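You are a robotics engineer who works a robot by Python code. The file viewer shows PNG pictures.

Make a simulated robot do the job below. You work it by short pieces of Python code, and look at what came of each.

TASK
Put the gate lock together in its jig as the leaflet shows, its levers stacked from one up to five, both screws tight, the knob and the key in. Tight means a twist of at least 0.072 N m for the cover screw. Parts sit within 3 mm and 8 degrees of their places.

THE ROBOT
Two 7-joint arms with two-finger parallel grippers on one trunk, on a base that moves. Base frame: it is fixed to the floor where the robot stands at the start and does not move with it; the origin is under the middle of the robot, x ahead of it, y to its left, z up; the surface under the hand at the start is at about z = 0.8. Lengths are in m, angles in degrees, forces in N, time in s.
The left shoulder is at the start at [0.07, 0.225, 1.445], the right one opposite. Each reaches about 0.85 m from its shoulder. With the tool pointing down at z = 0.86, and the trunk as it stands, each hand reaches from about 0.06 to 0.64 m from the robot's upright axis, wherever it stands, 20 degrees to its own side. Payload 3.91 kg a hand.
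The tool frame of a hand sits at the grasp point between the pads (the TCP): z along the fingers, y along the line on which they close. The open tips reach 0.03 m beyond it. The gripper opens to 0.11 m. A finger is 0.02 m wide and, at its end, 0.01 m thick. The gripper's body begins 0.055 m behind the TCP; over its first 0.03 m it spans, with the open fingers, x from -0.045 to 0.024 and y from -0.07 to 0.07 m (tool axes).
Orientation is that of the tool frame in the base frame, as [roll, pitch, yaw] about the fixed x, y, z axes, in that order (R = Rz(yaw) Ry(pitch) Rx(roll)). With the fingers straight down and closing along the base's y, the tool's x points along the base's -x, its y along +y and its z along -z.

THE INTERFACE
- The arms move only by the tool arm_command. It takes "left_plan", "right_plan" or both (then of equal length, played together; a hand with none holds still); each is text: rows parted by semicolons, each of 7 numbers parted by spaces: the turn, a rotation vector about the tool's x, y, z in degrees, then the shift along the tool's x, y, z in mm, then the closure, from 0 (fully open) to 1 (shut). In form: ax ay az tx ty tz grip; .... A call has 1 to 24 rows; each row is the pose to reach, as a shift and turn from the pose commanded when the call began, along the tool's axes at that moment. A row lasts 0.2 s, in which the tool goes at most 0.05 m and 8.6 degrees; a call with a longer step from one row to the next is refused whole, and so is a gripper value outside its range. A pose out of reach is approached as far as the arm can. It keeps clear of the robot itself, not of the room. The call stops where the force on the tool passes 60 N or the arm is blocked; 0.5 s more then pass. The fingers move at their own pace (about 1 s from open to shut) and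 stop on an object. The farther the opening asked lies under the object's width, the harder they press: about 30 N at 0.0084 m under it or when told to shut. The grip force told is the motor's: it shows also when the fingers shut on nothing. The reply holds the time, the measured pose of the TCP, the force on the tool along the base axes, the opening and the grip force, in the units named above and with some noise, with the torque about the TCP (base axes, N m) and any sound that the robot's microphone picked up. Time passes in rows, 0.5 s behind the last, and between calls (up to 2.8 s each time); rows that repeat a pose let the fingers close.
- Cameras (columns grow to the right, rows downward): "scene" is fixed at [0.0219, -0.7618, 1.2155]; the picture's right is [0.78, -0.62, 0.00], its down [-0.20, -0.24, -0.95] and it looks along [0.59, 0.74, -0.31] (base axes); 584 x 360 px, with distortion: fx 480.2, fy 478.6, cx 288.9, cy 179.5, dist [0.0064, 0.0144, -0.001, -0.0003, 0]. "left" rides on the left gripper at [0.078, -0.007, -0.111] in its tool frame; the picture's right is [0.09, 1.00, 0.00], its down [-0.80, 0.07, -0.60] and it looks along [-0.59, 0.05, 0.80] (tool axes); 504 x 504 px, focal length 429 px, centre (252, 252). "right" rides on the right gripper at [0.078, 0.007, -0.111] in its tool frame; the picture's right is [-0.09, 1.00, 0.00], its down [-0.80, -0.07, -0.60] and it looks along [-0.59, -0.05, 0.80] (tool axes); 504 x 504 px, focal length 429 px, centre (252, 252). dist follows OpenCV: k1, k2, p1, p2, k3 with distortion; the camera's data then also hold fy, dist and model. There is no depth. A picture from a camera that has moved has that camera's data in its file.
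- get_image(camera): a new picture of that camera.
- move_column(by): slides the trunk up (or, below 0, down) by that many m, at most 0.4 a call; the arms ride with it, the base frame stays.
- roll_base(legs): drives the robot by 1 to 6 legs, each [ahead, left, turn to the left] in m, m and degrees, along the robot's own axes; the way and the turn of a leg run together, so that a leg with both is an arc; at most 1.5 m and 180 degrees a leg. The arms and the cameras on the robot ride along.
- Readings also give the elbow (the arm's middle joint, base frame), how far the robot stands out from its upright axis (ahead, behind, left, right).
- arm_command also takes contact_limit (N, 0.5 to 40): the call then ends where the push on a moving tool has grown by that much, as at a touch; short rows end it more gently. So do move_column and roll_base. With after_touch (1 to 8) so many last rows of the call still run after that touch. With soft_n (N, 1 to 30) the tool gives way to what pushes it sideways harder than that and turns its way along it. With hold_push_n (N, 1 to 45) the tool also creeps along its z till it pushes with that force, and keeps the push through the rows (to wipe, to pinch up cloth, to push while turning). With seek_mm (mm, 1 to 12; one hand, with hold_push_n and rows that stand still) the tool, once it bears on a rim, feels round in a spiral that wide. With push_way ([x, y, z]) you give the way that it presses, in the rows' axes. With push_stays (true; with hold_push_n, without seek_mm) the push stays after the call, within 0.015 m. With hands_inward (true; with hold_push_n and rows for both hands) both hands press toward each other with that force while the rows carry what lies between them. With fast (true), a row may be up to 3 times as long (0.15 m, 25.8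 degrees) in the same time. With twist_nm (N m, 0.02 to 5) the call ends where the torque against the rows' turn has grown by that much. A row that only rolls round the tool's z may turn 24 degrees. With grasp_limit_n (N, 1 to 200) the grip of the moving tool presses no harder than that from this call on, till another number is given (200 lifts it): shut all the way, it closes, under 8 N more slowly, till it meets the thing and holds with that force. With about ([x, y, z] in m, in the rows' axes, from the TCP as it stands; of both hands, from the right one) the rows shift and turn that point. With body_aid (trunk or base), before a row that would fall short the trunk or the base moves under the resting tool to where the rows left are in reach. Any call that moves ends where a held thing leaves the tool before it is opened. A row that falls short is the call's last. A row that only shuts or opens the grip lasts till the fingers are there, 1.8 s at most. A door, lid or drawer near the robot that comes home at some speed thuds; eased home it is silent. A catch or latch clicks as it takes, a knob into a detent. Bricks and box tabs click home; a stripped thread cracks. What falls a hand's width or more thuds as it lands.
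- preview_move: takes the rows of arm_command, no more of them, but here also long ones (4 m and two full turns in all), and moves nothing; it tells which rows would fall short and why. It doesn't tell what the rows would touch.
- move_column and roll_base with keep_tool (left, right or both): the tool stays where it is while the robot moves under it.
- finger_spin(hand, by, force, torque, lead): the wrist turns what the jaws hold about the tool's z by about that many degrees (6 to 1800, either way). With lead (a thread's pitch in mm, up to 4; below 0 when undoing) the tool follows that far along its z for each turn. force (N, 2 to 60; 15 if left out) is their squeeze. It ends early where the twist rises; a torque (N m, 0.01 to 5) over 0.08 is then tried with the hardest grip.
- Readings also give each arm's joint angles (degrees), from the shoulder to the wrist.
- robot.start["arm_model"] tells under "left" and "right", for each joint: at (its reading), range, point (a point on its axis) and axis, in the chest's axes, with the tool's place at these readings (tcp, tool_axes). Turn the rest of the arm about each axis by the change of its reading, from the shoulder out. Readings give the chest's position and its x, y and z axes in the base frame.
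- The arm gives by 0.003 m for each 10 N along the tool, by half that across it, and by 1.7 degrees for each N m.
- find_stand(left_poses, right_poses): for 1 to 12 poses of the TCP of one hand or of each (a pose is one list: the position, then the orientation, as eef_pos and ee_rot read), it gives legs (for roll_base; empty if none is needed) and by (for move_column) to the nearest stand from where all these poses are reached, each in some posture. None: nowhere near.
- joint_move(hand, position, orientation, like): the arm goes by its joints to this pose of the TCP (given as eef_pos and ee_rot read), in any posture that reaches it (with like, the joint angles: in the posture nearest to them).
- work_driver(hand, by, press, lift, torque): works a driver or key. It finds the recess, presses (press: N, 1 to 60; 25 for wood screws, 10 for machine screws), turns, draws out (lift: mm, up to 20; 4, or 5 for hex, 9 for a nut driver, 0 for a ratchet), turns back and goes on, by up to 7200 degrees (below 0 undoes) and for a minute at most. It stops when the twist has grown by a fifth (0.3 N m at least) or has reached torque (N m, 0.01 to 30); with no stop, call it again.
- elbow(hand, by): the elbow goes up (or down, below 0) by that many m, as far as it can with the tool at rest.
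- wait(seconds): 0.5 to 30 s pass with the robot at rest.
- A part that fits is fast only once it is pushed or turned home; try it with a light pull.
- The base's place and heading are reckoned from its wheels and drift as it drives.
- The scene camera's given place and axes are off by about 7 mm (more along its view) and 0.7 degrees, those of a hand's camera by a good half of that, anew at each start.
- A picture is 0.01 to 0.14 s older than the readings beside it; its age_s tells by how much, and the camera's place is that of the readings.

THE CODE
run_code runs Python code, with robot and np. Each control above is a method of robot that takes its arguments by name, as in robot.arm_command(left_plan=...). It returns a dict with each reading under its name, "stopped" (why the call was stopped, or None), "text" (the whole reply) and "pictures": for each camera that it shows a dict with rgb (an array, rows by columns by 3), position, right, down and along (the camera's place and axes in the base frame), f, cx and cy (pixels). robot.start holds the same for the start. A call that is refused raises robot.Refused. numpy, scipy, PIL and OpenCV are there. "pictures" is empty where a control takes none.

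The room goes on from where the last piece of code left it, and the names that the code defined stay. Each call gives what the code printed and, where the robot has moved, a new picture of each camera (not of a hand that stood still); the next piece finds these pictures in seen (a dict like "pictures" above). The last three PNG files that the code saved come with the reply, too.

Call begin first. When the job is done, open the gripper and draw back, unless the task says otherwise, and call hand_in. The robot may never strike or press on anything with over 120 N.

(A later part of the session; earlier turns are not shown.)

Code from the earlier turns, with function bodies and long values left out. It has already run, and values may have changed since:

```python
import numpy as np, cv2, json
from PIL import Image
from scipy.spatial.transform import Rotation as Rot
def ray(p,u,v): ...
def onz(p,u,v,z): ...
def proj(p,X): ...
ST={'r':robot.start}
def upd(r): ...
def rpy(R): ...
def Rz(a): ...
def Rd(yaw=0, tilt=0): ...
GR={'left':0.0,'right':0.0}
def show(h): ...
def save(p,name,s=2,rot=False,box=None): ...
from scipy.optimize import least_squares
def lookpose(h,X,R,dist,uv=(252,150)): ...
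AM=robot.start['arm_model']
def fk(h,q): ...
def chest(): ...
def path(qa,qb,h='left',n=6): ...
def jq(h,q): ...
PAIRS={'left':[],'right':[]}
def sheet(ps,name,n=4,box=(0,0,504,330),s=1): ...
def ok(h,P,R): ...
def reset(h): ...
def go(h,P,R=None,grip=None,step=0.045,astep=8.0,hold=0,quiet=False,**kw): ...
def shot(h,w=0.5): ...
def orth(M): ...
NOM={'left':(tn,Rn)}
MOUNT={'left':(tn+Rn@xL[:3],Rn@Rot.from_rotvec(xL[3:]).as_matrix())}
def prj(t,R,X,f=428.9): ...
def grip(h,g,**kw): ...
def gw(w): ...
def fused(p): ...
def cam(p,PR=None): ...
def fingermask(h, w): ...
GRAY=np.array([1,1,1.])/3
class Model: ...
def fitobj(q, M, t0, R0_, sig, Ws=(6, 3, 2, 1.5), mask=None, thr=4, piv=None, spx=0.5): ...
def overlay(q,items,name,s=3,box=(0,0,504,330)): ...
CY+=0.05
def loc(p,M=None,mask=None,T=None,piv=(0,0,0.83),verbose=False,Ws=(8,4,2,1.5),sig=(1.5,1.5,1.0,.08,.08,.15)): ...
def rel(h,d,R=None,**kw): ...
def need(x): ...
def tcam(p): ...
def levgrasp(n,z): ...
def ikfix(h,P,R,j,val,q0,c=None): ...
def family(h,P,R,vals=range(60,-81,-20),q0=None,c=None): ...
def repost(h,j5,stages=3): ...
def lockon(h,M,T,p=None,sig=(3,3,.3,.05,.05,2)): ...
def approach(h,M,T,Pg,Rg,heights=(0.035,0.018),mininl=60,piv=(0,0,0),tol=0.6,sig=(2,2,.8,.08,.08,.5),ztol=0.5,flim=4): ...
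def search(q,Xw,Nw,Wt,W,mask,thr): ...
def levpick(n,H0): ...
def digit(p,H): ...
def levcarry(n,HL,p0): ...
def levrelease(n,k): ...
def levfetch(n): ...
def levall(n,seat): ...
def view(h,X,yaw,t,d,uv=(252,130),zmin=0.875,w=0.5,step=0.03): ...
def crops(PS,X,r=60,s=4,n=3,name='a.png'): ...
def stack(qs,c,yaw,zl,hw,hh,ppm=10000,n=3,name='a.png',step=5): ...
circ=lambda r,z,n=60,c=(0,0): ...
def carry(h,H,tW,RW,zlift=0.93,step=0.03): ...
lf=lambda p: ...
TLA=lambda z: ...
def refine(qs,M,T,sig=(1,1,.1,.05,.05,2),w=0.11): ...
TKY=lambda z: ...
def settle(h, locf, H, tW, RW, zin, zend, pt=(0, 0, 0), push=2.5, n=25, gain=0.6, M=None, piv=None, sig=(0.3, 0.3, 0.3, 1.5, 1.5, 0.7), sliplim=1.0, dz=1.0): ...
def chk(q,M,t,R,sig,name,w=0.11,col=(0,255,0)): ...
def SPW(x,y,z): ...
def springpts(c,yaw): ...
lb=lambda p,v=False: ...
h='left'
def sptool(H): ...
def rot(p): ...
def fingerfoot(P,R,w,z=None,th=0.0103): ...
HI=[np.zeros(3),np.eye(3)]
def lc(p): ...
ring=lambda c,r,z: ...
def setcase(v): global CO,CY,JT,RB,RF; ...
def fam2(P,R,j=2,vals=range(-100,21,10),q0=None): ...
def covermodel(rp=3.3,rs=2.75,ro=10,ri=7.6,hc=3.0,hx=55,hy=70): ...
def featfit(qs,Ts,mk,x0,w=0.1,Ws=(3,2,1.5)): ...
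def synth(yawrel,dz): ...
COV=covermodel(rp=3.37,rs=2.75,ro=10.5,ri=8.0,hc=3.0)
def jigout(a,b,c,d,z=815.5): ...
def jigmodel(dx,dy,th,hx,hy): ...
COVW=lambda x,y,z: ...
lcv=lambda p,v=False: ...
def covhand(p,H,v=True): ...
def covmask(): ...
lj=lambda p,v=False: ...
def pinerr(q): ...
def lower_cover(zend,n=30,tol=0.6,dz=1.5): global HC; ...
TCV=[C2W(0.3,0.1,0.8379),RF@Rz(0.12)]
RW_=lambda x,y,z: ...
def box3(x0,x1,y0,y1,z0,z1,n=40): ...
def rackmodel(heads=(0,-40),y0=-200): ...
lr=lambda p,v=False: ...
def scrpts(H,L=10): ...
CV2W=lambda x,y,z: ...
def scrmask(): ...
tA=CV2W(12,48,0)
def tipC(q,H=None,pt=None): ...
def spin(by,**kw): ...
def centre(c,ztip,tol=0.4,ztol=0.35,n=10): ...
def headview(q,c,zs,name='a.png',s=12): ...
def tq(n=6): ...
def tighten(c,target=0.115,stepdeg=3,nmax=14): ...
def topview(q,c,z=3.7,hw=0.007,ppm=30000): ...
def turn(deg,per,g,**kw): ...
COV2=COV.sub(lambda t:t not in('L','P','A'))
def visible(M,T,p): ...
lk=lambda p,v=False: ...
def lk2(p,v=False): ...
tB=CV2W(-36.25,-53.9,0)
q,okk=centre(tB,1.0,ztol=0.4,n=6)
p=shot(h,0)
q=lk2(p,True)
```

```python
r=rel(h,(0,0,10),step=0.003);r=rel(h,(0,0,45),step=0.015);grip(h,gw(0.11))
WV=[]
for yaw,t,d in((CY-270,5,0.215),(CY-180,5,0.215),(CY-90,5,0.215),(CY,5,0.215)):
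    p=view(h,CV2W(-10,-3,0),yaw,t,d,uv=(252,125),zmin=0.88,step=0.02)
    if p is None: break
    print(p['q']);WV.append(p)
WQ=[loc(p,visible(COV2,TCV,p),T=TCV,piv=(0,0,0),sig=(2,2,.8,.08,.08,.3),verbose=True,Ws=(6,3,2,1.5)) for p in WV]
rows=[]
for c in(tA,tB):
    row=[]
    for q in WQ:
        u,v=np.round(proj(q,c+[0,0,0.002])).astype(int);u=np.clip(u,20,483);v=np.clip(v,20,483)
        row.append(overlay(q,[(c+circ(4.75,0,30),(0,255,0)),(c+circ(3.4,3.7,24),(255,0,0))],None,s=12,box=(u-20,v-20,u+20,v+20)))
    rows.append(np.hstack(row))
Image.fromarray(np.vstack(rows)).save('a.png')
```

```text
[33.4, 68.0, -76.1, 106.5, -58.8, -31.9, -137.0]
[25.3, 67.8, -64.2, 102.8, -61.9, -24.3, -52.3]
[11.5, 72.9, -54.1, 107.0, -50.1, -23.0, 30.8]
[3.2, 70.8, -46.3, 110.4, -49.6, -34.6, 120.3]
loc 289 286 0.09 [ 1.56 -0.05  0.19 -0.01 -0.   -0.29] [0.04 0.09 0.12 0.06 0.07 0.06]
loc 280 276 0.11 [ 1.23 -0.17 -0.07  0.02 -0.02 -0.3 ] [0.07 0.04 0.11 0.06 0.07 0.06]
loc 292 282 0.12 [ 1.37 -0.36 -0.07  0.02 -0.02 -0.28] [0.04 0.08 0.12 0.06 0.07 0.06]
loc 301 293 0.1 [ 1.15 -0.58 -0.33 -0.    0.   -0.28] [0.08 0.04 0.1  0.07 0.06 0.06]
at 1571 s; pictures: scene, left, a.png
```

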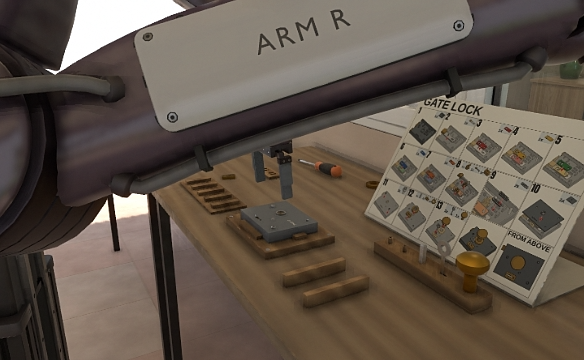

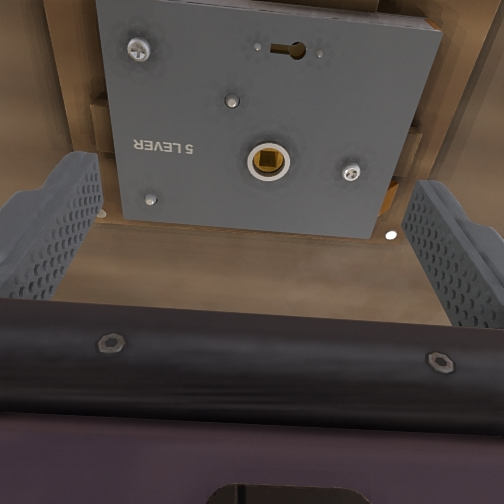

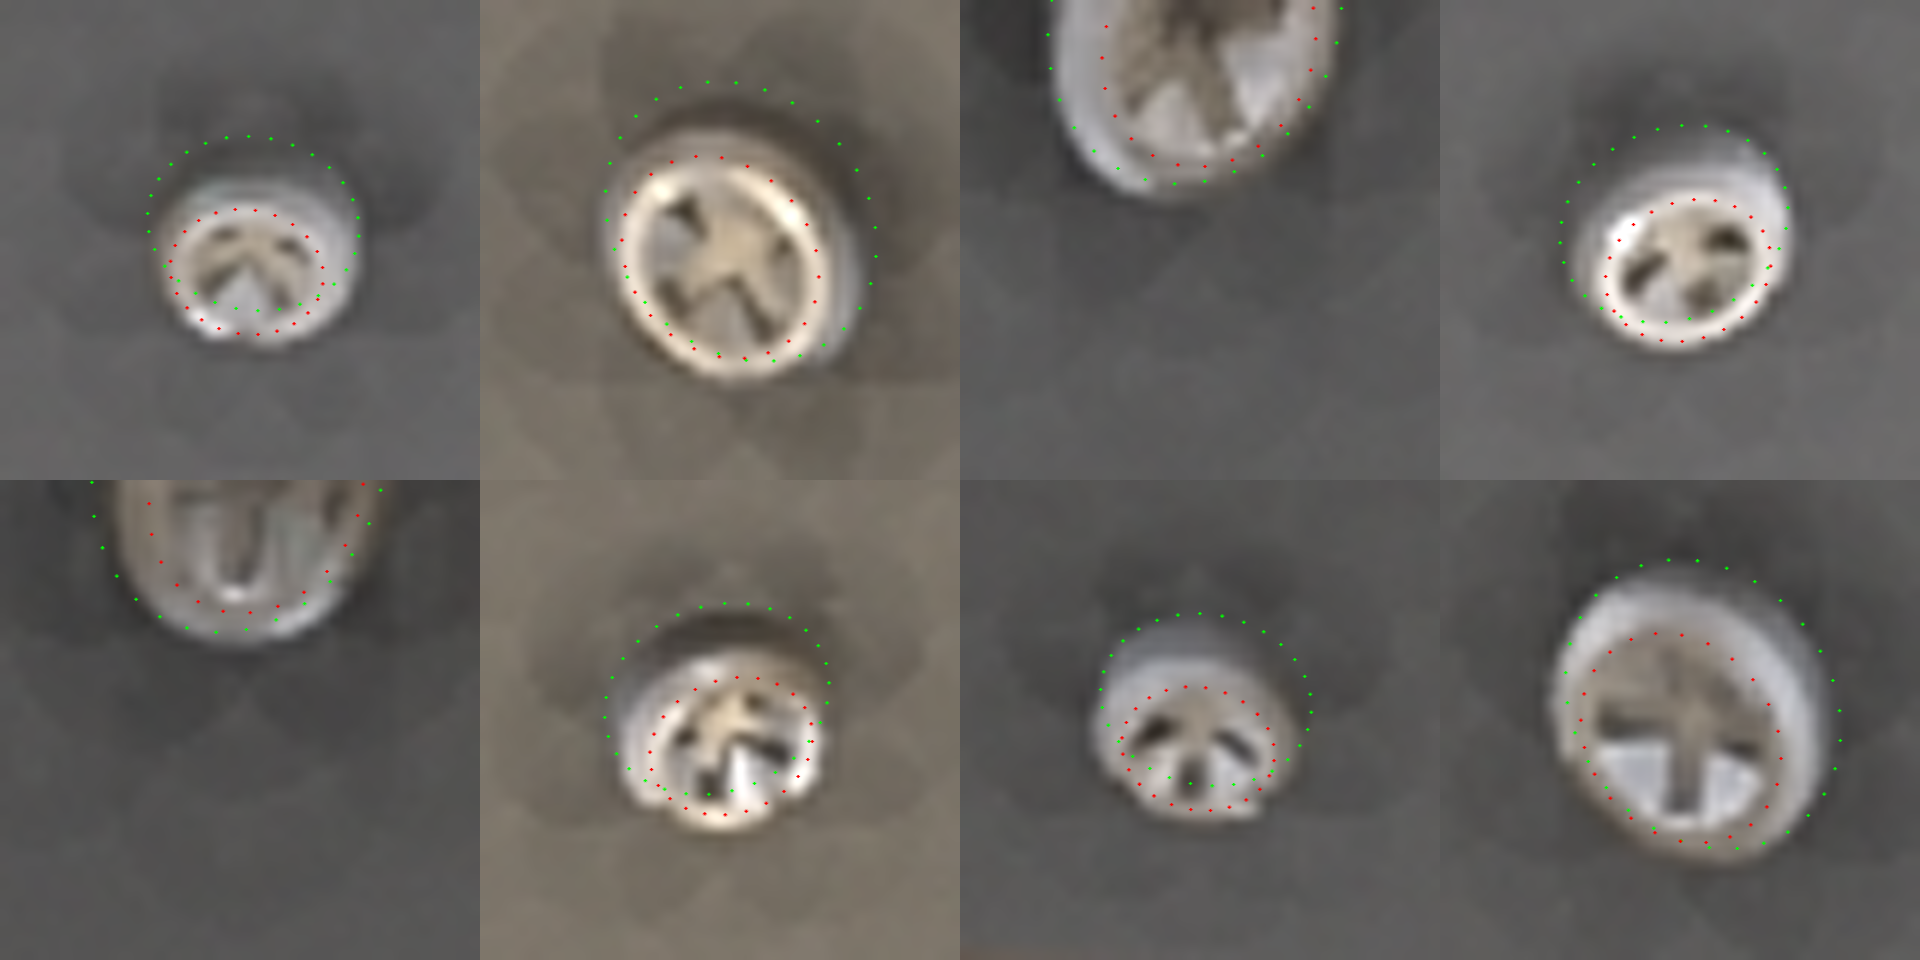

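```python
sc=robot.start['pictures']['scene'];print(sc.keys())
th=np.radians(-10.2);nX=np.array([np.cos(th),np.sin(th),0]);nY=np.array([-np.sin(th),np.cos(th),0])
def onX(u,v,Xt):
    d=ray(sc,u,v);o=np.array(sc['position']);X=o+d*(Xt-o@nX)/(d@nX);return np.round(X,3),round(X@nY,3)
for Xt in(0.42,0.45): print('leg',onX(156,240,Xt),onX(170,340,Xt))
print('gap',onz(sc,140,185,0.8)@nX,onz(sc,140,185,0.8)@nY)
print('back edge',[round(onz(sc,u,v,0.8)@nX,3) for u,v in((255,128),(330,152),(380,170))])
for Xt in(0.97,1.0,1.03): print('sill',onX(323,108,Xt),onX(410,132,Xt))
print('driver',onz(sc,300,161,0.803),onz(sc,340,172,0.815),'rose',onz(sc,372,184,0.805),'esc',onz(sc,268,172,0.803))
def ikat(hh,P,R,stand,zc_=1.44,q0=None,j=4,val=0):
    C=Rz(stand[2]);c=np.array([stand[0],stand[1],zc_]);rg=np.array(AM[hh]['range']);Pl=C.T@(np.array(P)-c);Rl=C.T@R
    def f(q):
        p,r,_,_=fk(hh,q);return np.r_[(p-Pl)*1000,Rot.from_matrix(Rl.T@r).as_rotvec()*300,0.1*(q[j]-val)]
    q0=np.array([10,10,0,70,0,-70,0.]) if q0 is None else np.array(q0,float)
    s=least_squares(f,np.clip(q0,rg[:,0]+.1,rg[:,1]-.1),bounds=(rg[:,0],rg[:,1]),max_nfev=200)
    return np.round(s.x,1),round(np.linalg.norm(s.fun[:6]),2)
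print(np.array(AM['right']['range']).T)
for st in((0.31,0.12,45),(0.30,0.10,55),(0.32,0.15,35)):
    for zc_ in(1.36,1.3):
        print(st,zc_,ikat('right',[0.965,0.25,0.833],Rd(-83.3),st,zc_,q0=[30,10,0,50,0,-70,-100]),ikat('right',[0.955,0.05,0.833],Rd(30),st,zc_))
```

```text
dict_keys(['position', 'right', 'down', 'along', 'f', 'cx', 'cy', 'fy', 'dist', 'model', 'age_s', 'rgb'])
leg (array([0.509, 0.459, 0.618]), np.float64(0.542)) (array([0.498, 0.396, 0.319]), np.float64(0.478))
leg (array([0.565, 0.598, 0.55 ]), np.float64(0.688)) (array([0.552, 0.527, 0.217]), np.float64(0.617))
gap 0.3860220085417713 0.5122524389916404
back edge [np.float64(0.96), np.float64(1.021), np.float64(1.037)]
sill (array([1.048, 0.349, 0.957]), np.float64(0.529)) (array([ 0.978, -0.044,  0.958]), np.float64(0.13))
sill (array([1.086, 0.39 , 0.948]), np.float64(0.576)) (array([ 1.013, -0.017,  0.948]), np.float64(0.163))
sill (array([1.124, 0.431, 0.938]), np.float64(0.623)) (array([1.048, 0.009, 0.939]), np.float64(0.195))
driver [0.9479 0.3401 0.803 ] [0.9365 0.1519 0.815 ] rose [0.95   0.0443 0.805 ] esc [0.8016 0.3092 0.803 ]
[[ -66.  -23. -147.    2.  -84. -115. -172.]
 [ 170.  147.  147.  144.   84.  115.  172.]]
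(0.31, 0.12, 45) 1.36 (array([  79.7,   26.6, -147. ,   48. ,  -32. ,   27.5,  -99.7]), np.float64(0.08)) (array([  9.3,   7.7,  38.9,  73.5,  -0. , -85.6, -24.5]), np.float64(0.0))
(0.31, 0.12, 45) 1.3 (array([  90.8,   31.7, -147. ,   60.4,  -37.6,   25.1, -101. ]), np.float64(0.09)) (array([  8.9,   7.4,  38.9,  83.7,  -0. , -95.3, -24.5]), np.float64(0.0))
(0.3, 0.1, 55) 1.36 (array([  81. ,   39.4, -147. ,   53.9,  -30.2,   25. ,  -98.8]), np.float64(0.08)) (array([  6.5,   8.3,  51.3,  75.4,  -0. , -86. , -26.7]), np.float64(0.0))
(0.3, 0.1, 55) 1.3 (array([  92.5,   45.3, -147. ,   64.9,  -38.1,   22.1, -102.2]), np.float64(0.09)) (array([  6.2,   7.9,  51.3,  85.6,  -0. , -95.6, -26.7]), np.float64(0.0))
(0.32, 0.15, 35) 1.36 (array([  54.6,   17.3,  -46.9,   19.5,  -62.1,  -36.3, -172. ]), np.float64(0.15)) (array([ 12.9,   7.2,  28.3,  70.1,  -0. , -85. , -24.1]), np.float64(0.0))
(0.32, 0.15, 35) 1.3 (array([  89.2,   20.1, -147. ,   55.5,  -37.7,   27.8, -102.1]), np.float64(0.09)) (array([ 12.3,   6.9,  28.4,  80.6,  -0. , -94.7, -24.1]), np.float64(0.0))
at 1571 s; pictures: none, as the robot has not moved
```

```python
def stand(): return np.array(ST['all']['robot x, y, heading'])
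def B2W(x,y,z): s=stand();return np.array([s[0],s[1],0])+Rz(s[2])@np.array([x,y,z])
def BR(yaw,t): return Rd(stand()[2]+yaw,t)
P=B2W(0.40,0.27,1.03);R=BR(0,22)
need(ok(h,P,R));go(h,P,R,step=0.03,hold=1);qa=np.array(ST['all']['left_joint angles']);print(qa)
qb,er=ikfix(h,B2W(0.42,0.27,1.06),BR(0,28),4,0,np.array([-18,8,0,115,0,-80,0.]));print(qb,er);path(qa,qb,n=7)
hr='right';Pr=B2W(0.42,-0.25,1.07);Rr=BR(0,28)
print(ok(hr,Pr,Rr))
```

```text
left pos [0.6267, -0.1157, 1.0305] rot [179.9, 22.1, 156.0] F [0.1, 0.9, -0.2] T [0.01, -0.03, 0.02] w 0.1101 gf 0.0 t 1572.8
[ 13.3  68.3 -41.2 121.3 -54.3 -43.6 113.9]
[-18.4 -13.2  12.2 125.6  -0.  -77.9 -17.9] 0.0
[ 13.  68. -41. 121. -54. -44. 114.] [ 0.63 -0.11  1.03] z [ 0.35 -0.15 -0.93] elbow [0.46 0.21 1.32]
[  8.  55. -32. 122. -45. -49.  92.] [ 0.64 -0.21  1.07] z [ 0.43 -0.36 -0.83] elbow [0.45 0.18 1.26]
[  3.  41. -23. 123. -36. -55.  70.] [ 0.65 -0.26  1.11] z [ 0.53 -0.45 -0.72] elbow [0.42 0.14 1.21]
[ -3.  28. -14. 123. -27. -61.  48.] [ 0.68 -0.27  1.14] z [ 0.6  -0.44 -0.66] elbow [0.37 0.1  1.17]
[ -8.  14.  -6. 124. -18. -66.  26.] [ 0.69 -0.24  1.14] z [ 0.63 -0.36 -0.68] elbow [0.32 0.05 1.15]
[-13.   0.   3. 125.  -9. -72.   4.] [ 0.69 -0.18  1.11] z [ 0.58 -0.26 -0.77] elbow [0.27 0.   1.14]
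[-18. -13.  12. 126.   0. -78. -18.] [ 0.65 -0.13  1.06] z [ 0.43 -0.19 -0.88] elbow [ 0.22 -0.05  1.16]
True
at 1573 s; pictures: scene, left
```

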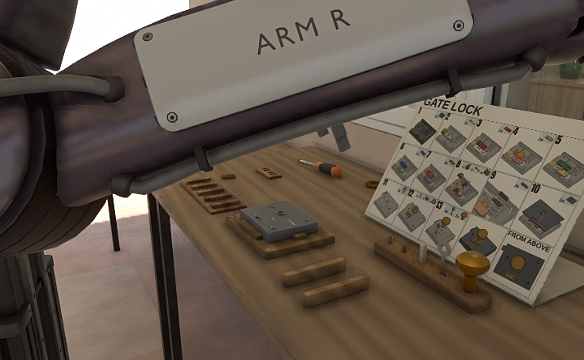

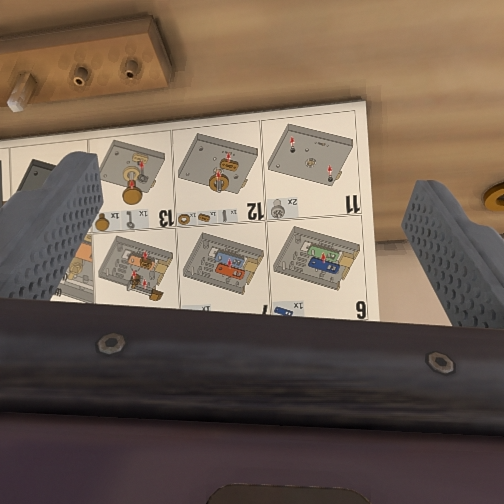

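```python
QL=np.array([-18,14,-5,124,0,-80,0.]);QR=np.array([-18,14,5,124,0,-80,0.])
path(qa,QL,n=5);qr=np.array(ST['all']['right_joint angles']);path(qr,QR,'right',n=4)
c,C=chest();print(fk('left',QL)[0],fk('right',QR)[0])
need(jq('left',QL));need(jq('right',QR))
upd(robot.wait(seconds=0.5));reset('left');reset('right');show('left');show('right');print(ST['all']['stands out'])
```

```text
[ 13.  68. -41. 121. -54. -44. 114.] [ 0.63 -0.11  1.03] z [ 0.35 -0.15 -0.93] elbow [0.46 0.21 1.32]
[  5.  55. -32. 122. -41. -53.  85.] [ 0.64 -0.2   1.06] z [ 0.47 -0.31 -0.82] elbow [0.44 0.18 1.26]
[ -2.  41. -23. 123. -27. -62.  57.] [ 0.66 -0.23  1.08] z [ 0.57 -0.32 -0.76] elbow [0.4  0.15 1.21]
[-10.  28. -14. 123. -14. -71.  28.] [ 0.67 -0.2   1.09] z [ 0.58 -0.21 -0.79] elbow [0.34 0.12 1.17]
[-18.  14.  -5. 124.   0. -80.   0.] [ 0.65 -0.15  1.06] z [ 0.45 -0.08 -0.89] elbow [0.27 0.08 1.16]
[-12.  20.  19. 118.  -2. -80.   2.] [ 0.37 -0.8   1.12] z [ 0.21 -0.59 -0.78] elbow [ 0.04 -0.51  1.16]
[-14.  18.  14. 120.  -2. -80.   1.] [ 0.39 -0.76  1.1 ] z [ 0.24 -0.53 -0.81] elbow [ 0.04 -0.5   1.16]
[-16.  16.  10. 122.  -1. -80.   1.] [ 0.4  -0.72  1.09] z [ 0.28 -0.47 -0.84] elbow [ 0.03 -0.48  1.16]
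[-18.  14.   5. 124.   0. -80.   0.] [ 0.41 -0.67  1.08] z [ 0.31 -0.4  -0.86] elbow [ 0.03 -0.47  1.16]
[ 0.4267  0.2464 -0.3834] [ 0.4326 -0.3255 -0.3652]
None [-18.5, 14.9, -3.7, 124.3, -7.4, -79.5, 7.1] [0.6457, -0.148, 1.0567]
None [-18.6, 14.5, 5.8, 124.4, -3.6, -80.0, 3.6] [0.415, -0.6713, 1.0781]
left pos [0.6451, -0.1477, 1.0567] rot [167.2, 24.1, 141.3] F [1.2, -0.9, -0.1] T [0.02, 0.0, 0.02] w 0.1101 gf 0.1 t 1577.2
right pos [0.415, -0.6713, 1.0785] rot [-163.4, 25.6, 162.4] F [0.2, 0.8, 0.2] T [0.03, -0.02, 0.0] w 0.1098 gf 0.0 t 1577.2
[0.459, 0.265, 0.362, 0.398]
at 1577 s; pictures: scene, right, left
```

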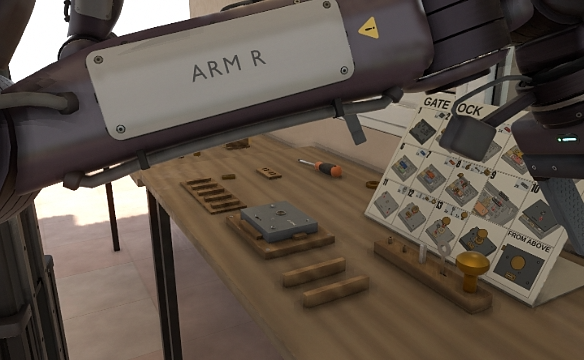

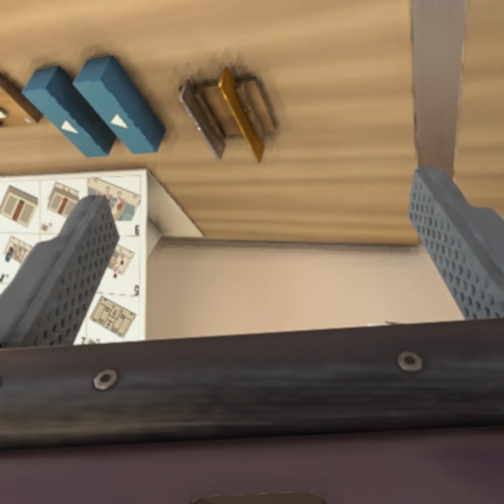

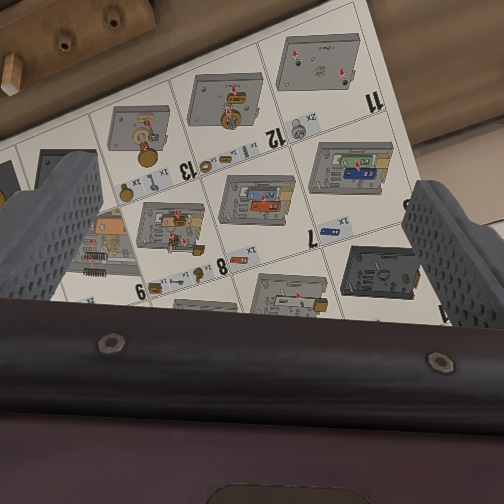

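```python
def drive(x,y,th=None,turnfirst=False):
    s=stand();legs=[];hd=s[2]
    if th is not None and turnfirst: legs.append([0,0,float(th-hd)]);hd=th
    d=Rz(-hd)@np.array([x-s[0],y-s[1],0])
    if np.hypot(d[0],d[1])>0.002: legs.append([float(d[0]),float(d[1]),0])
    if th is not None and not turnfirst: legs.append([0,0,float(th-hd)])
    r=upd(robot.roll_base(legs=legs));print(legs,r['stopped'],r['robot x, y, heading'])
    for l in r['text'].split('\n'):
        k=l.split(':')[0]
        if not(k.startswith(('left_','right_','clock','trunk travel','robot x','stands out','chest ','stops so far')) or 'joints allow' in k): print('  >>',l[:300])
    upd(robot.wait(seconds=1.0));reset('left');reset('right');return r
r=drive(0.17,-0.03,25)
show('left');show('right');print(len(PAIRS['right']),NOM.keys(),MOUNT.keys(),GR)
```

```text
[[-0.0547066743086768, 0.15933132079438853, 0], [0, 0, 49.4]] None [0.1718, -0.031, 23.5]
left pos [0.4613, 0.365, 1.0572] rot [167.2, 24.0, -170.8] F [-0.1, -0.8, 0.3] T [0.01, -0.02, 0.02] w 0.1101 gf 0.0 t 1581.9
right pos [0.6964, -0.158, 1.0778] rot [-163.3, 25.6, -149.9] F [-0.2, 0.4, 0.7] T [0.0, 0.0, -0.02] w 0.1098 gf 0.1 t 1581.9
0 dict_keys(['left']) dict_keys(['left']) {'left': 0.0, 'right': 0.0}
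at 1582 s; pictures: scene, right, left
```

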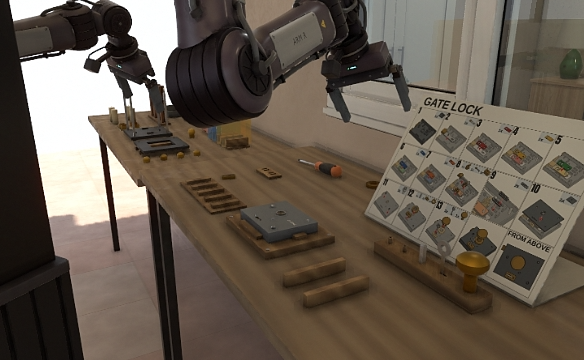

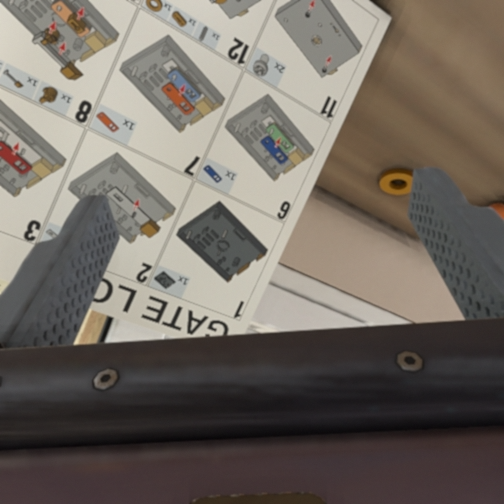

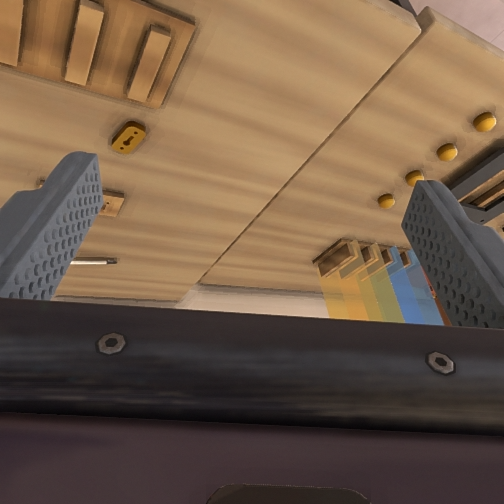

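```python
hr='right';RVW=[]
P=np.array([0.62,-0.05,0.97]);R=Rd(25,12);need(ok(hr,P,R));go(hr,P,R,step=0.02,hold=1,quiet=True)
for yaw,t,d,uv in((20,10,0.24,(252,140)),(-20,5,0.24,(252,140)),(-20,25,0.22,(252,130)),(30,25,0.23,(252,130)),(70,15,0.23,(252,140)),(80,-5,0.24,(252,150)),(120,0,0.24,(252,140)),(165,5,0.24,(252,140)),(165,-12,0.22,(252,150)),(100,-15,0.22,(252,150))):
    p=view(hr,CV2W(0,0,0),yaw,t,d,uv=uv,zmin=0.885,step=0.02)
    if p is None: continue
    print(p['q'],p['tp']);RVW.append(p)
sheet(RVW,'a.png',n=4,s=0.95)
```

```text
[-21.8, 12.8, -21.0, 113.4, 7.5, -79.4, 20.5] [ 0.5439 -0.032   0.9472]
[-11.8, 11.6, -28.8, 106.8, 27.5, -89.2, 46.4] [ 0.5541 -0.0142  0.9491]
[11.3, 31.5, -74.6, 102.6, 43.3, -85.3, 74.8] [ 0.5377 -0.01    0.9256]
[-10.3, 48.0, -48.1, 115.8, 0.3, -56.5, 57.3] [ 0.5338 -0.0465  0.9311]
[1.6, 47.2, -36.6, 108.2, -53.4, -43.5, 54.3] [ 0.5623 -0.0538  0.9369]
[42.2, 36.4, -72.5, 93.7, -83.3, -38.0, 84.1] [ 0.5712 -0.0288  0.9493]
[53.8, 42.7, -89.0, 99.1, -68.8, -29.4, 43.9] [ 0.58   -0.032   0.9493]
[59.9, 41.8, -94.5, 94.0, -66.1, -18.5, -3.4] [ 0.5951 -0.0281  0.9492]
[56.5, 35.3, -100.5, 99.6, -65.6, -43.3, 9.2] [ 0.5625 -0.0192  0.9282]
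[64.5, 21.6, -106.5, 84.3, -77.2, -24.2, 80.3] [ 0.5707 -0.0055  0.9284]
at 1607 s; pictures: scene, right, a.png
```

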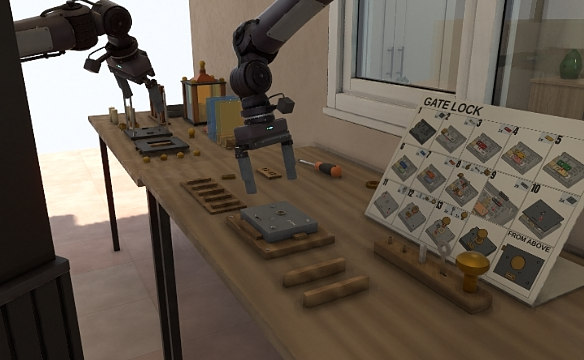

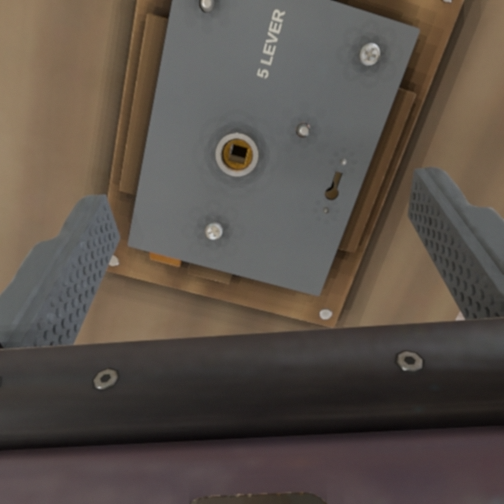

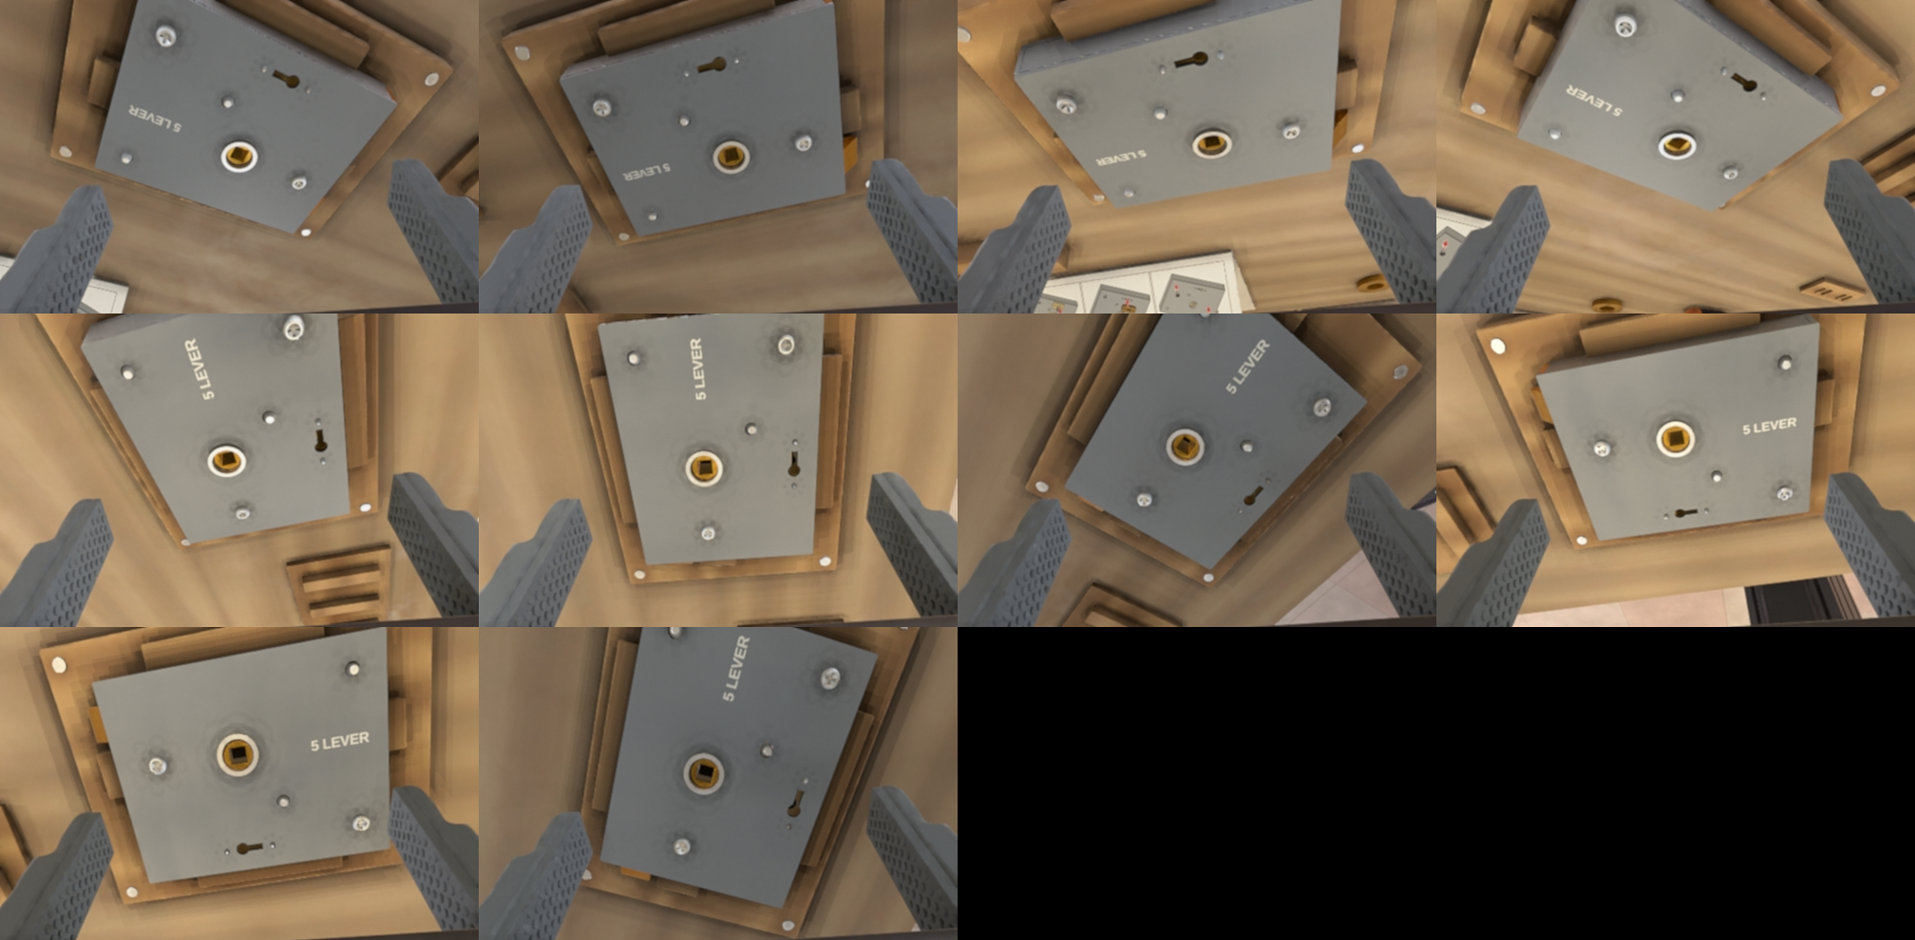

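```python
NOM[hr]=(np.mean([a for a,b in PAIRS[hr]],0),orth(np.mean([b for a,b in PAIRS[hr]],0)));MOUNT[hr]=NOM[hr];print(NOM[hr][0])
COV3=COV.sub(lambda t:t not in('L','P','A','B'))
def withscrews(M):
    m=Model()
    for c in((12,48),(-36.2,-53.9)): m.circ((*c,2.6),4.6,1,GRAY,'scr',n=24)
    m.done();o=Model();o.X=np.r_[M.X,m.X];o.N=np.r_[M.N,m.N];o.W=np.r_[M.W,m.W];o.tag=np.r_[M.tag,m.tag];return o
fits=[]
for p in RVW:
    q=cam(p);M=visible(COV3,TCV,p);best=None
    # start from the collar's bright ring found by brute force
    g=p['rgb'].astype(float).min(2);sc_=[]
    for dx in np.arange(-14,15,1.):
        for dy in np.arange(-14,15,1.):
            t0=TCV[0]+TCV[1]@np.array([dx,dy,0])/1000;uv=np.clip(proj(q,t0+circ(9.2,3,24,(10,6))@TCV[1].T),0,503).astype(int);sc_.append((g[uv[:,1],uv[:,0]].mean(),dx,dy))
    _,dx,dy=max(sc_);t0=TCV[0]+TCV[1]@np.array([dx,dy,0])/1000
    t,R_,s_=fitobj(q,M,t0,TCV[1],(3,3,4,.5,.5,1.5),Ws=(8,5,3,2,1.5),mask=fingermask(hr,0.118),piv=(.01,.006,0))
    print(dx,dy,s_['n'],s_['inl'],s_['rms'],np.round(s_['v'],2));fits.append((t,R_,M))
def edgeobs(q,M,t,R,w):
    search.T=np.cross(M.N,[0,0,1.])@R.T;pt,nn,g=search(q,t+M.X@R.T,M.N@R.T,M.W,1.5,fingermask(q['h'],w),4);search.T=None;return M.X[g],pt[g],nn[g]
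EO=[edgeobs(cam(p),M,t,R_,0.118) for p,(t,R_,M) in zip(RVW,fits)];PR=[fused(p) for p in RVW];n=len(RVW)
def f(v,parts=False):
    mt=NOM[hr][0]+v[:3]/1000;mR=Rot.from_rotvec(v[3:6],degrees=True).as_matrix()@NOM[hr][1]
    t=TCV[0]+v[6:9]/1000;R_=Rot.from_rotvec(v[9:12],degrees=True).as_matrix()@TCV[1];D=v[12:].reshape(-1,6);r=[v[9:11]/0.15];E=[]
    for i in range(n):
        P=PR[i][0]+D[i,:3]/1000;R=Rot.from_rotvec(D[i,3:],degrees=True).as_matrix()@PR[i][1];X,pt,nn=EO[i]
        e=((prj(P+R@mt,R@mR,t+X@R_.T)-pt)*nn).sum(1);E.append(e);r+=[e/0.6,D[i,:3]/0.5,D[i,3:]/0.06]
    return (mt,mR,t,R_,D,E) if parts else np.concatenate(r)
s=least_squares(f,np.zeros(12+6*n),loss='soft_l1',f_scale=1.5)
mt,mR,t,R_,D,E=f(s.x,True);print(np.round(s.x[:12],2),np.concatenate(E).std(),np.round(D.std(0),2));print(np.round(np.sqrt(np.diag(np.linalg.inv(s.jac.T@s.jac)))[:12],2))
MOUNT[hr]=(mt,mR);print(mt);TCVr=[t,R_]
q=cam(RVW[-1],(np.zeros(3),np.eye(3)));overlay(q,[(fingerfoot(np.zeros(3),np.eye(3),0.11),(0,255,0))],'a.png',s=3)
```

```text
[ 0.079   0.0077 -0.1119]
2.0 0.0 281 274 0.18 [-2.15 -1.25  2.55  0.02 -0.02 -0.37]
4.0 -1.0 289 288 0.14 [-2.06 -0.25  2.86 -0.05 -0.09 -0.28]
6.0 -2.0 287 281 0.15 [-4.53  0.6   3.95 -0.02 -0.04 -0.28]
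2.0 2.0 231 215 0.21 [-3.23 -2.47  2.84  0.04 -0.12 -0.25]
-2.0 2.0 292 282 0.11 [-0.5  -3.25  3.79  0.2  -0.27 -0.35]
-3.0 -1.0 301 300 0.12 [-0.13 -0.82  2.73  0.04 -0.05 -0.32]
-5.0 -3.0 289 286 0.13 [ 1.54 -1.23  3.55  0.09 -0.03 -0.29]
-4.0 -7.0 289 280 0.15 [ 1.42  0.11  3.01  0.07  0.13 -0.32]
-4.0 -6.0 333 331 0.13 [ 0.85 -0.36  2.02  0.07  0.18 -0.28]
-5.0 -1.0 313 304 0.13 [ 0.7  -0.43  2.1   0.07  0.07 -0.34]
[ 1.89 -2.76  1.6  -0.04  0.09  0.14 -1.02 -3.67  1.02  0.05  0.   -0.44] 0.19752145250020617 [0.19 0.47 0.42 0.02 0.03 0.03]
[0.26 0.44 1.04 0.04 0.04 0.18 0.24 0.21 1.04 0.04 0.04 0.18]
[ 0.0808  0.005  -0.1103]
at 1607 s; pictures: a.png
```

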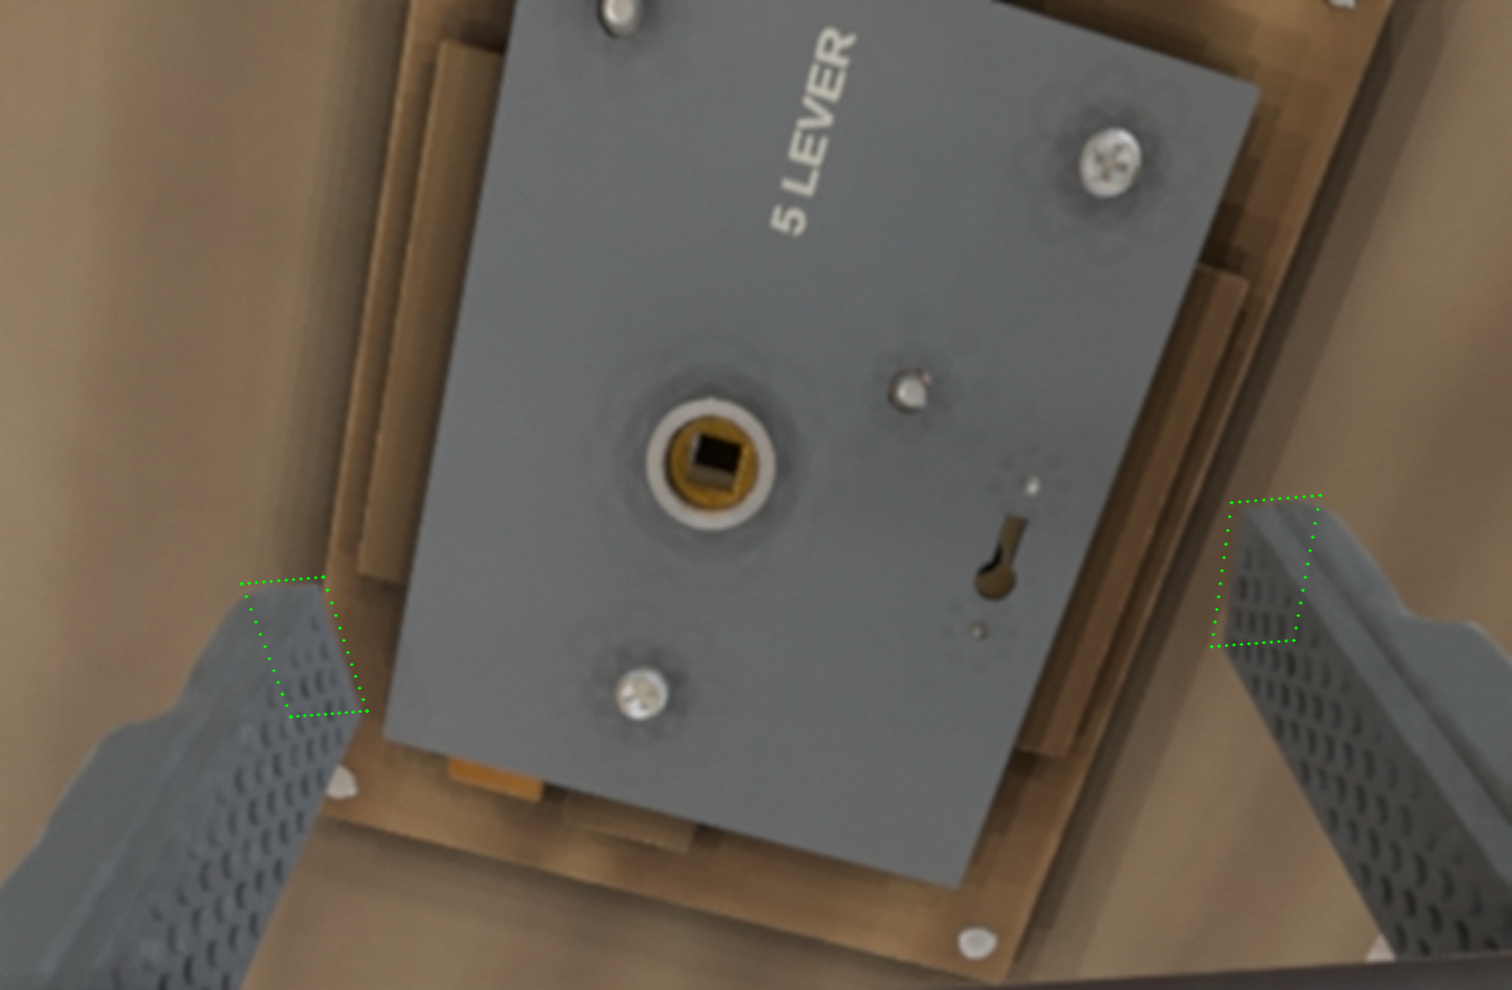

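```python
MOUNT[hr]=(mt+[0,0,0.001],mR)
P=B2W(0.42,-0.22,1.03);R=BR(20,18);need(ok(hr,P,R));go(hr,P,R,step=0.025,hold=1,quiet=True)
qr=np.array(ST['all']['right_joint angles']);path(qr,QR,'right',n=7)
```

```text
[ 65.  64. -95. 116. -51. -29. 111.] [ 0.64 -0.07  1.03] z [ 0.22  0.22 -0.95] elbow [ 0.55 -0.4   1.38]
[ 51.  56. -78. 117. -43. -37.  92.] [0.63 0.04 1.07] z [ 0.32  0.44 -0.84] elbow [ 0.55 -0.37  1.33]
[ 37.  47. -61. 118. -34. -46.  74.] [0.63 0.11 1.12] z [ 0.41  0.58 -0.7 ] elbow [ 0.53 -0.35  1.28]
[ 24.  39. -45. 120. -26. -54.  55.] [0.66 0.13 1.17] z [ 0.54  0.6  -0.6 ] elbow [ 0.49 -0.33  1.23]
[ 10.  31. -28. 121. -17. -63.  37.] [0.7  0.08 1.18] z [ 0.65  0.47 -0.6 ] elbow [ 0.44 -0.32  1.19]
[ -4.  22. -12. 123.  -9. -71.  18.] [ 0.72 -0.02  1.14] z [ 0.66  0.23 -0.71] elbow [ 0.36 -0.31  1.16]
[-18.  14.   5. 124.   0. -80.   0.] [ 0.7  -0.16  1.08] z [ 0.5  -0.03 -0.86] elbow [ 0.29 -0.31  1.16]
at 1609 s; pictures: scene, right
```

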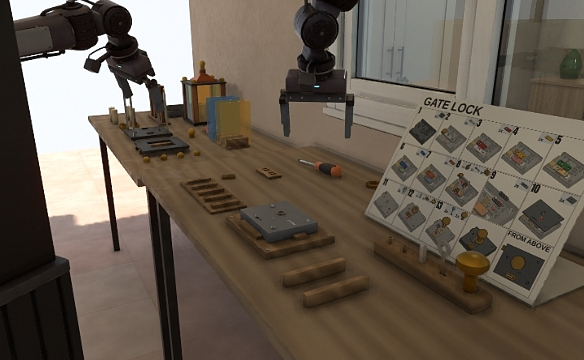

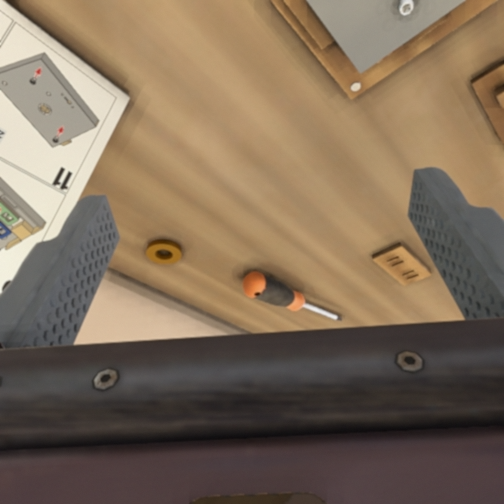

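```python
r=drive(0.31,0.07,46,turnfirst=True)
show('left');show('right');print(ST['all']['right_elbow'],ST['all']['left_elbow'])
XD=np.array([0.945,0.225,0.812]);DV=[]
for yaw,t,d,uv in((30,22,0.30,(252,150)),(0,25,0.30,(252,150))):
    R=Rd(yaw,t);P=lookpose(hr,XD,R,d,uv);print(P,P@nX)
    need(P@nX<0.86)
    p=view(hr,XD,yaw,t,d,uv=uv,zmin=0.885,step=0.02)
    if p is None: continue
    print(p['q'],p['tp'],ST['all']['right_elbow']);DV.append(p)
sheet(DV,'a.png',n=2,s=1.9,box=(0,0,504,345))
```

```text
[[0, 0, 22.6], [0.16872704061167107, -0.02918279915339695, 0]] None [0.3017, 0.0677, 46.2]
left pos [0.4199, 0.5442, 1.0568] rot [167.2, 24.0, -148.2] F [0.9, 0.1, -0.5] T [0.0, 0.01, 0.03] w 0.1101 gf 0.0 t 1612.9
right pos [0.7526, 0.2176, 1.031] rot [179.8, 18.0, -113.9] F [0.4, -0.4, -0.4] T [0.03, 0.0, 0.0] w 0.1098 gf 0.0 t 1612.9
[0.7926, -0.1241, 1.3794] [0.0825, 0.271, 1.1603]
[0.8585 0.1789 0.9504] 0.8132268768848753
[56.7, 61.8, -95.8, 96.7, -37.8, -33.8, 128.0] [0.8594 0.1792 0.95  ] [0.7893, -0.1196, 1.3537]
[0.8399 0.2283 0.9451] 0.7861871399058236
[49.8, 44.5, -81.7, 85.8, -59.2, -50.1, 165.7] [0.8411 0.2277 0.945 ] [0.7744, -0.0467, 1.3001]
at 1617 s; pictures: scene, right, left, a.png
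```

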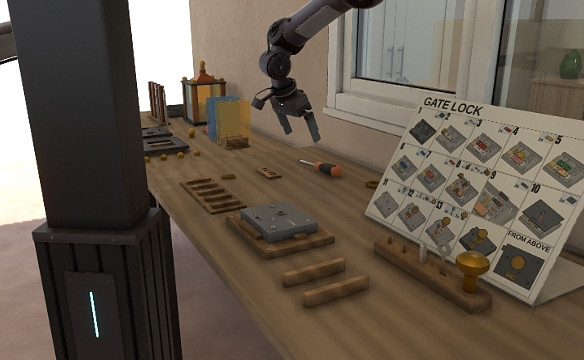

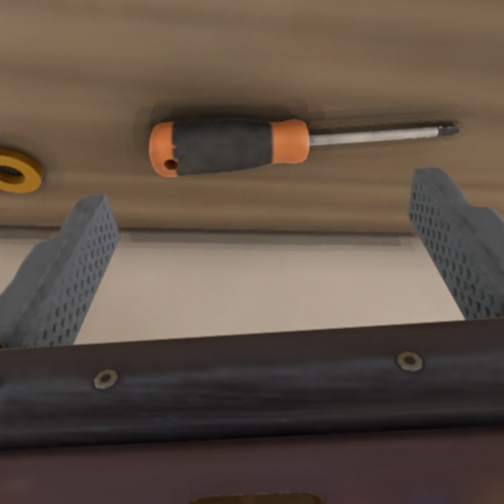

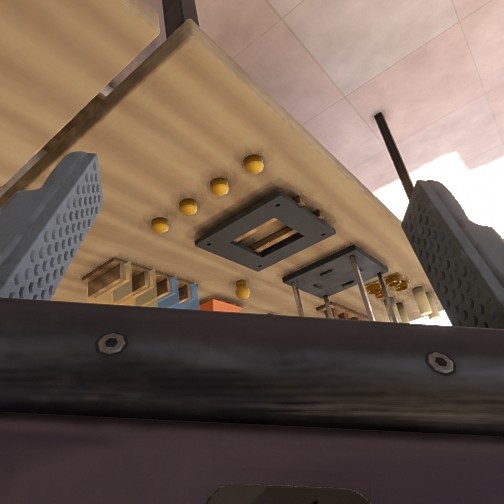

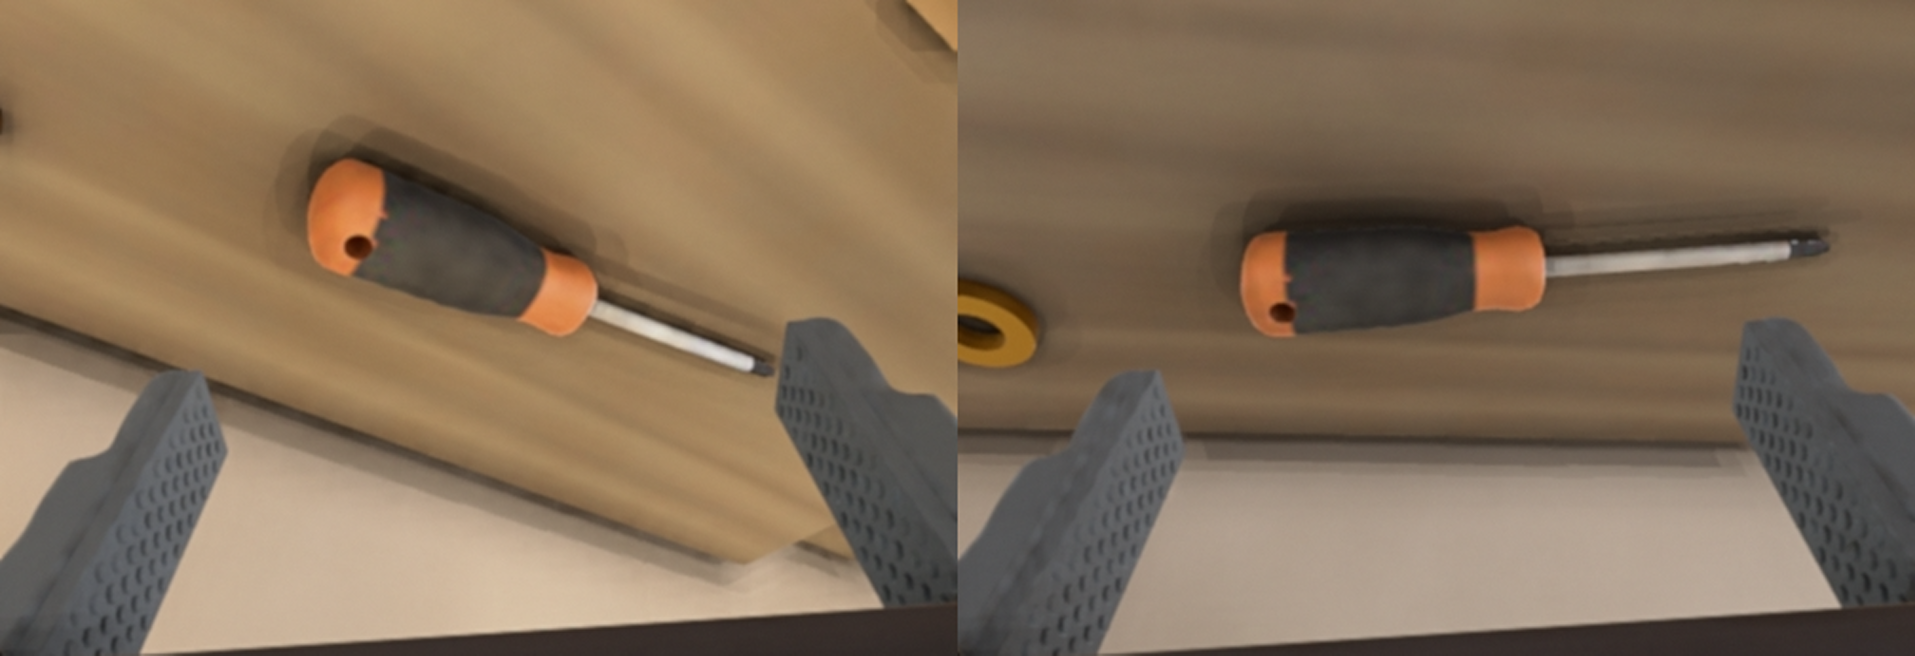

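```python
SV_=[]
for P,R in((np.array([0.84,0.20,0.96]),Rd(20,55)),(np.array([0.83,0.17,0.93]),Rd(62,48))):
    need(ok(hr,P,R));go(hr,P,R,step=0.02,hold=1,quiet=True);p=shot(hr,0.5);SV_.append(p);print(p['q'],ST['all']['right_elbow'])
P=np.array([0.87,0.2,0.93]);R=Rd(75,0);need(ok(hr,P,R));go(hr,P,R,step=0.02,hold=1,quiet=True);p=shot(hr,0.5);DV.append(p);print(p['q'],ST['all']['right_elbow'])
sheet(SV_,'a.png',n=2,s=1.9,box=(0,0,504,345));save(p,'b.png',s=3,box=(0,0,504,345))
```

```text
[72.7, 45.0, -140.2, 100.4, 11.5, -71.0, 132.3] [0.8009, -0.0325, 1.361]
[67.8, 60.2, -143.0, 95.7, 32.8, -21.2, 86.7] [0.7945, -0.1136, 1.367]
[77.0, 41.9, -121.4, 72.5, -49.1, 1.9, 95.2] [0.8038, -0.0076, 1.3809]
at 1624 s; pictures: scene, right, a.png, b.png
```

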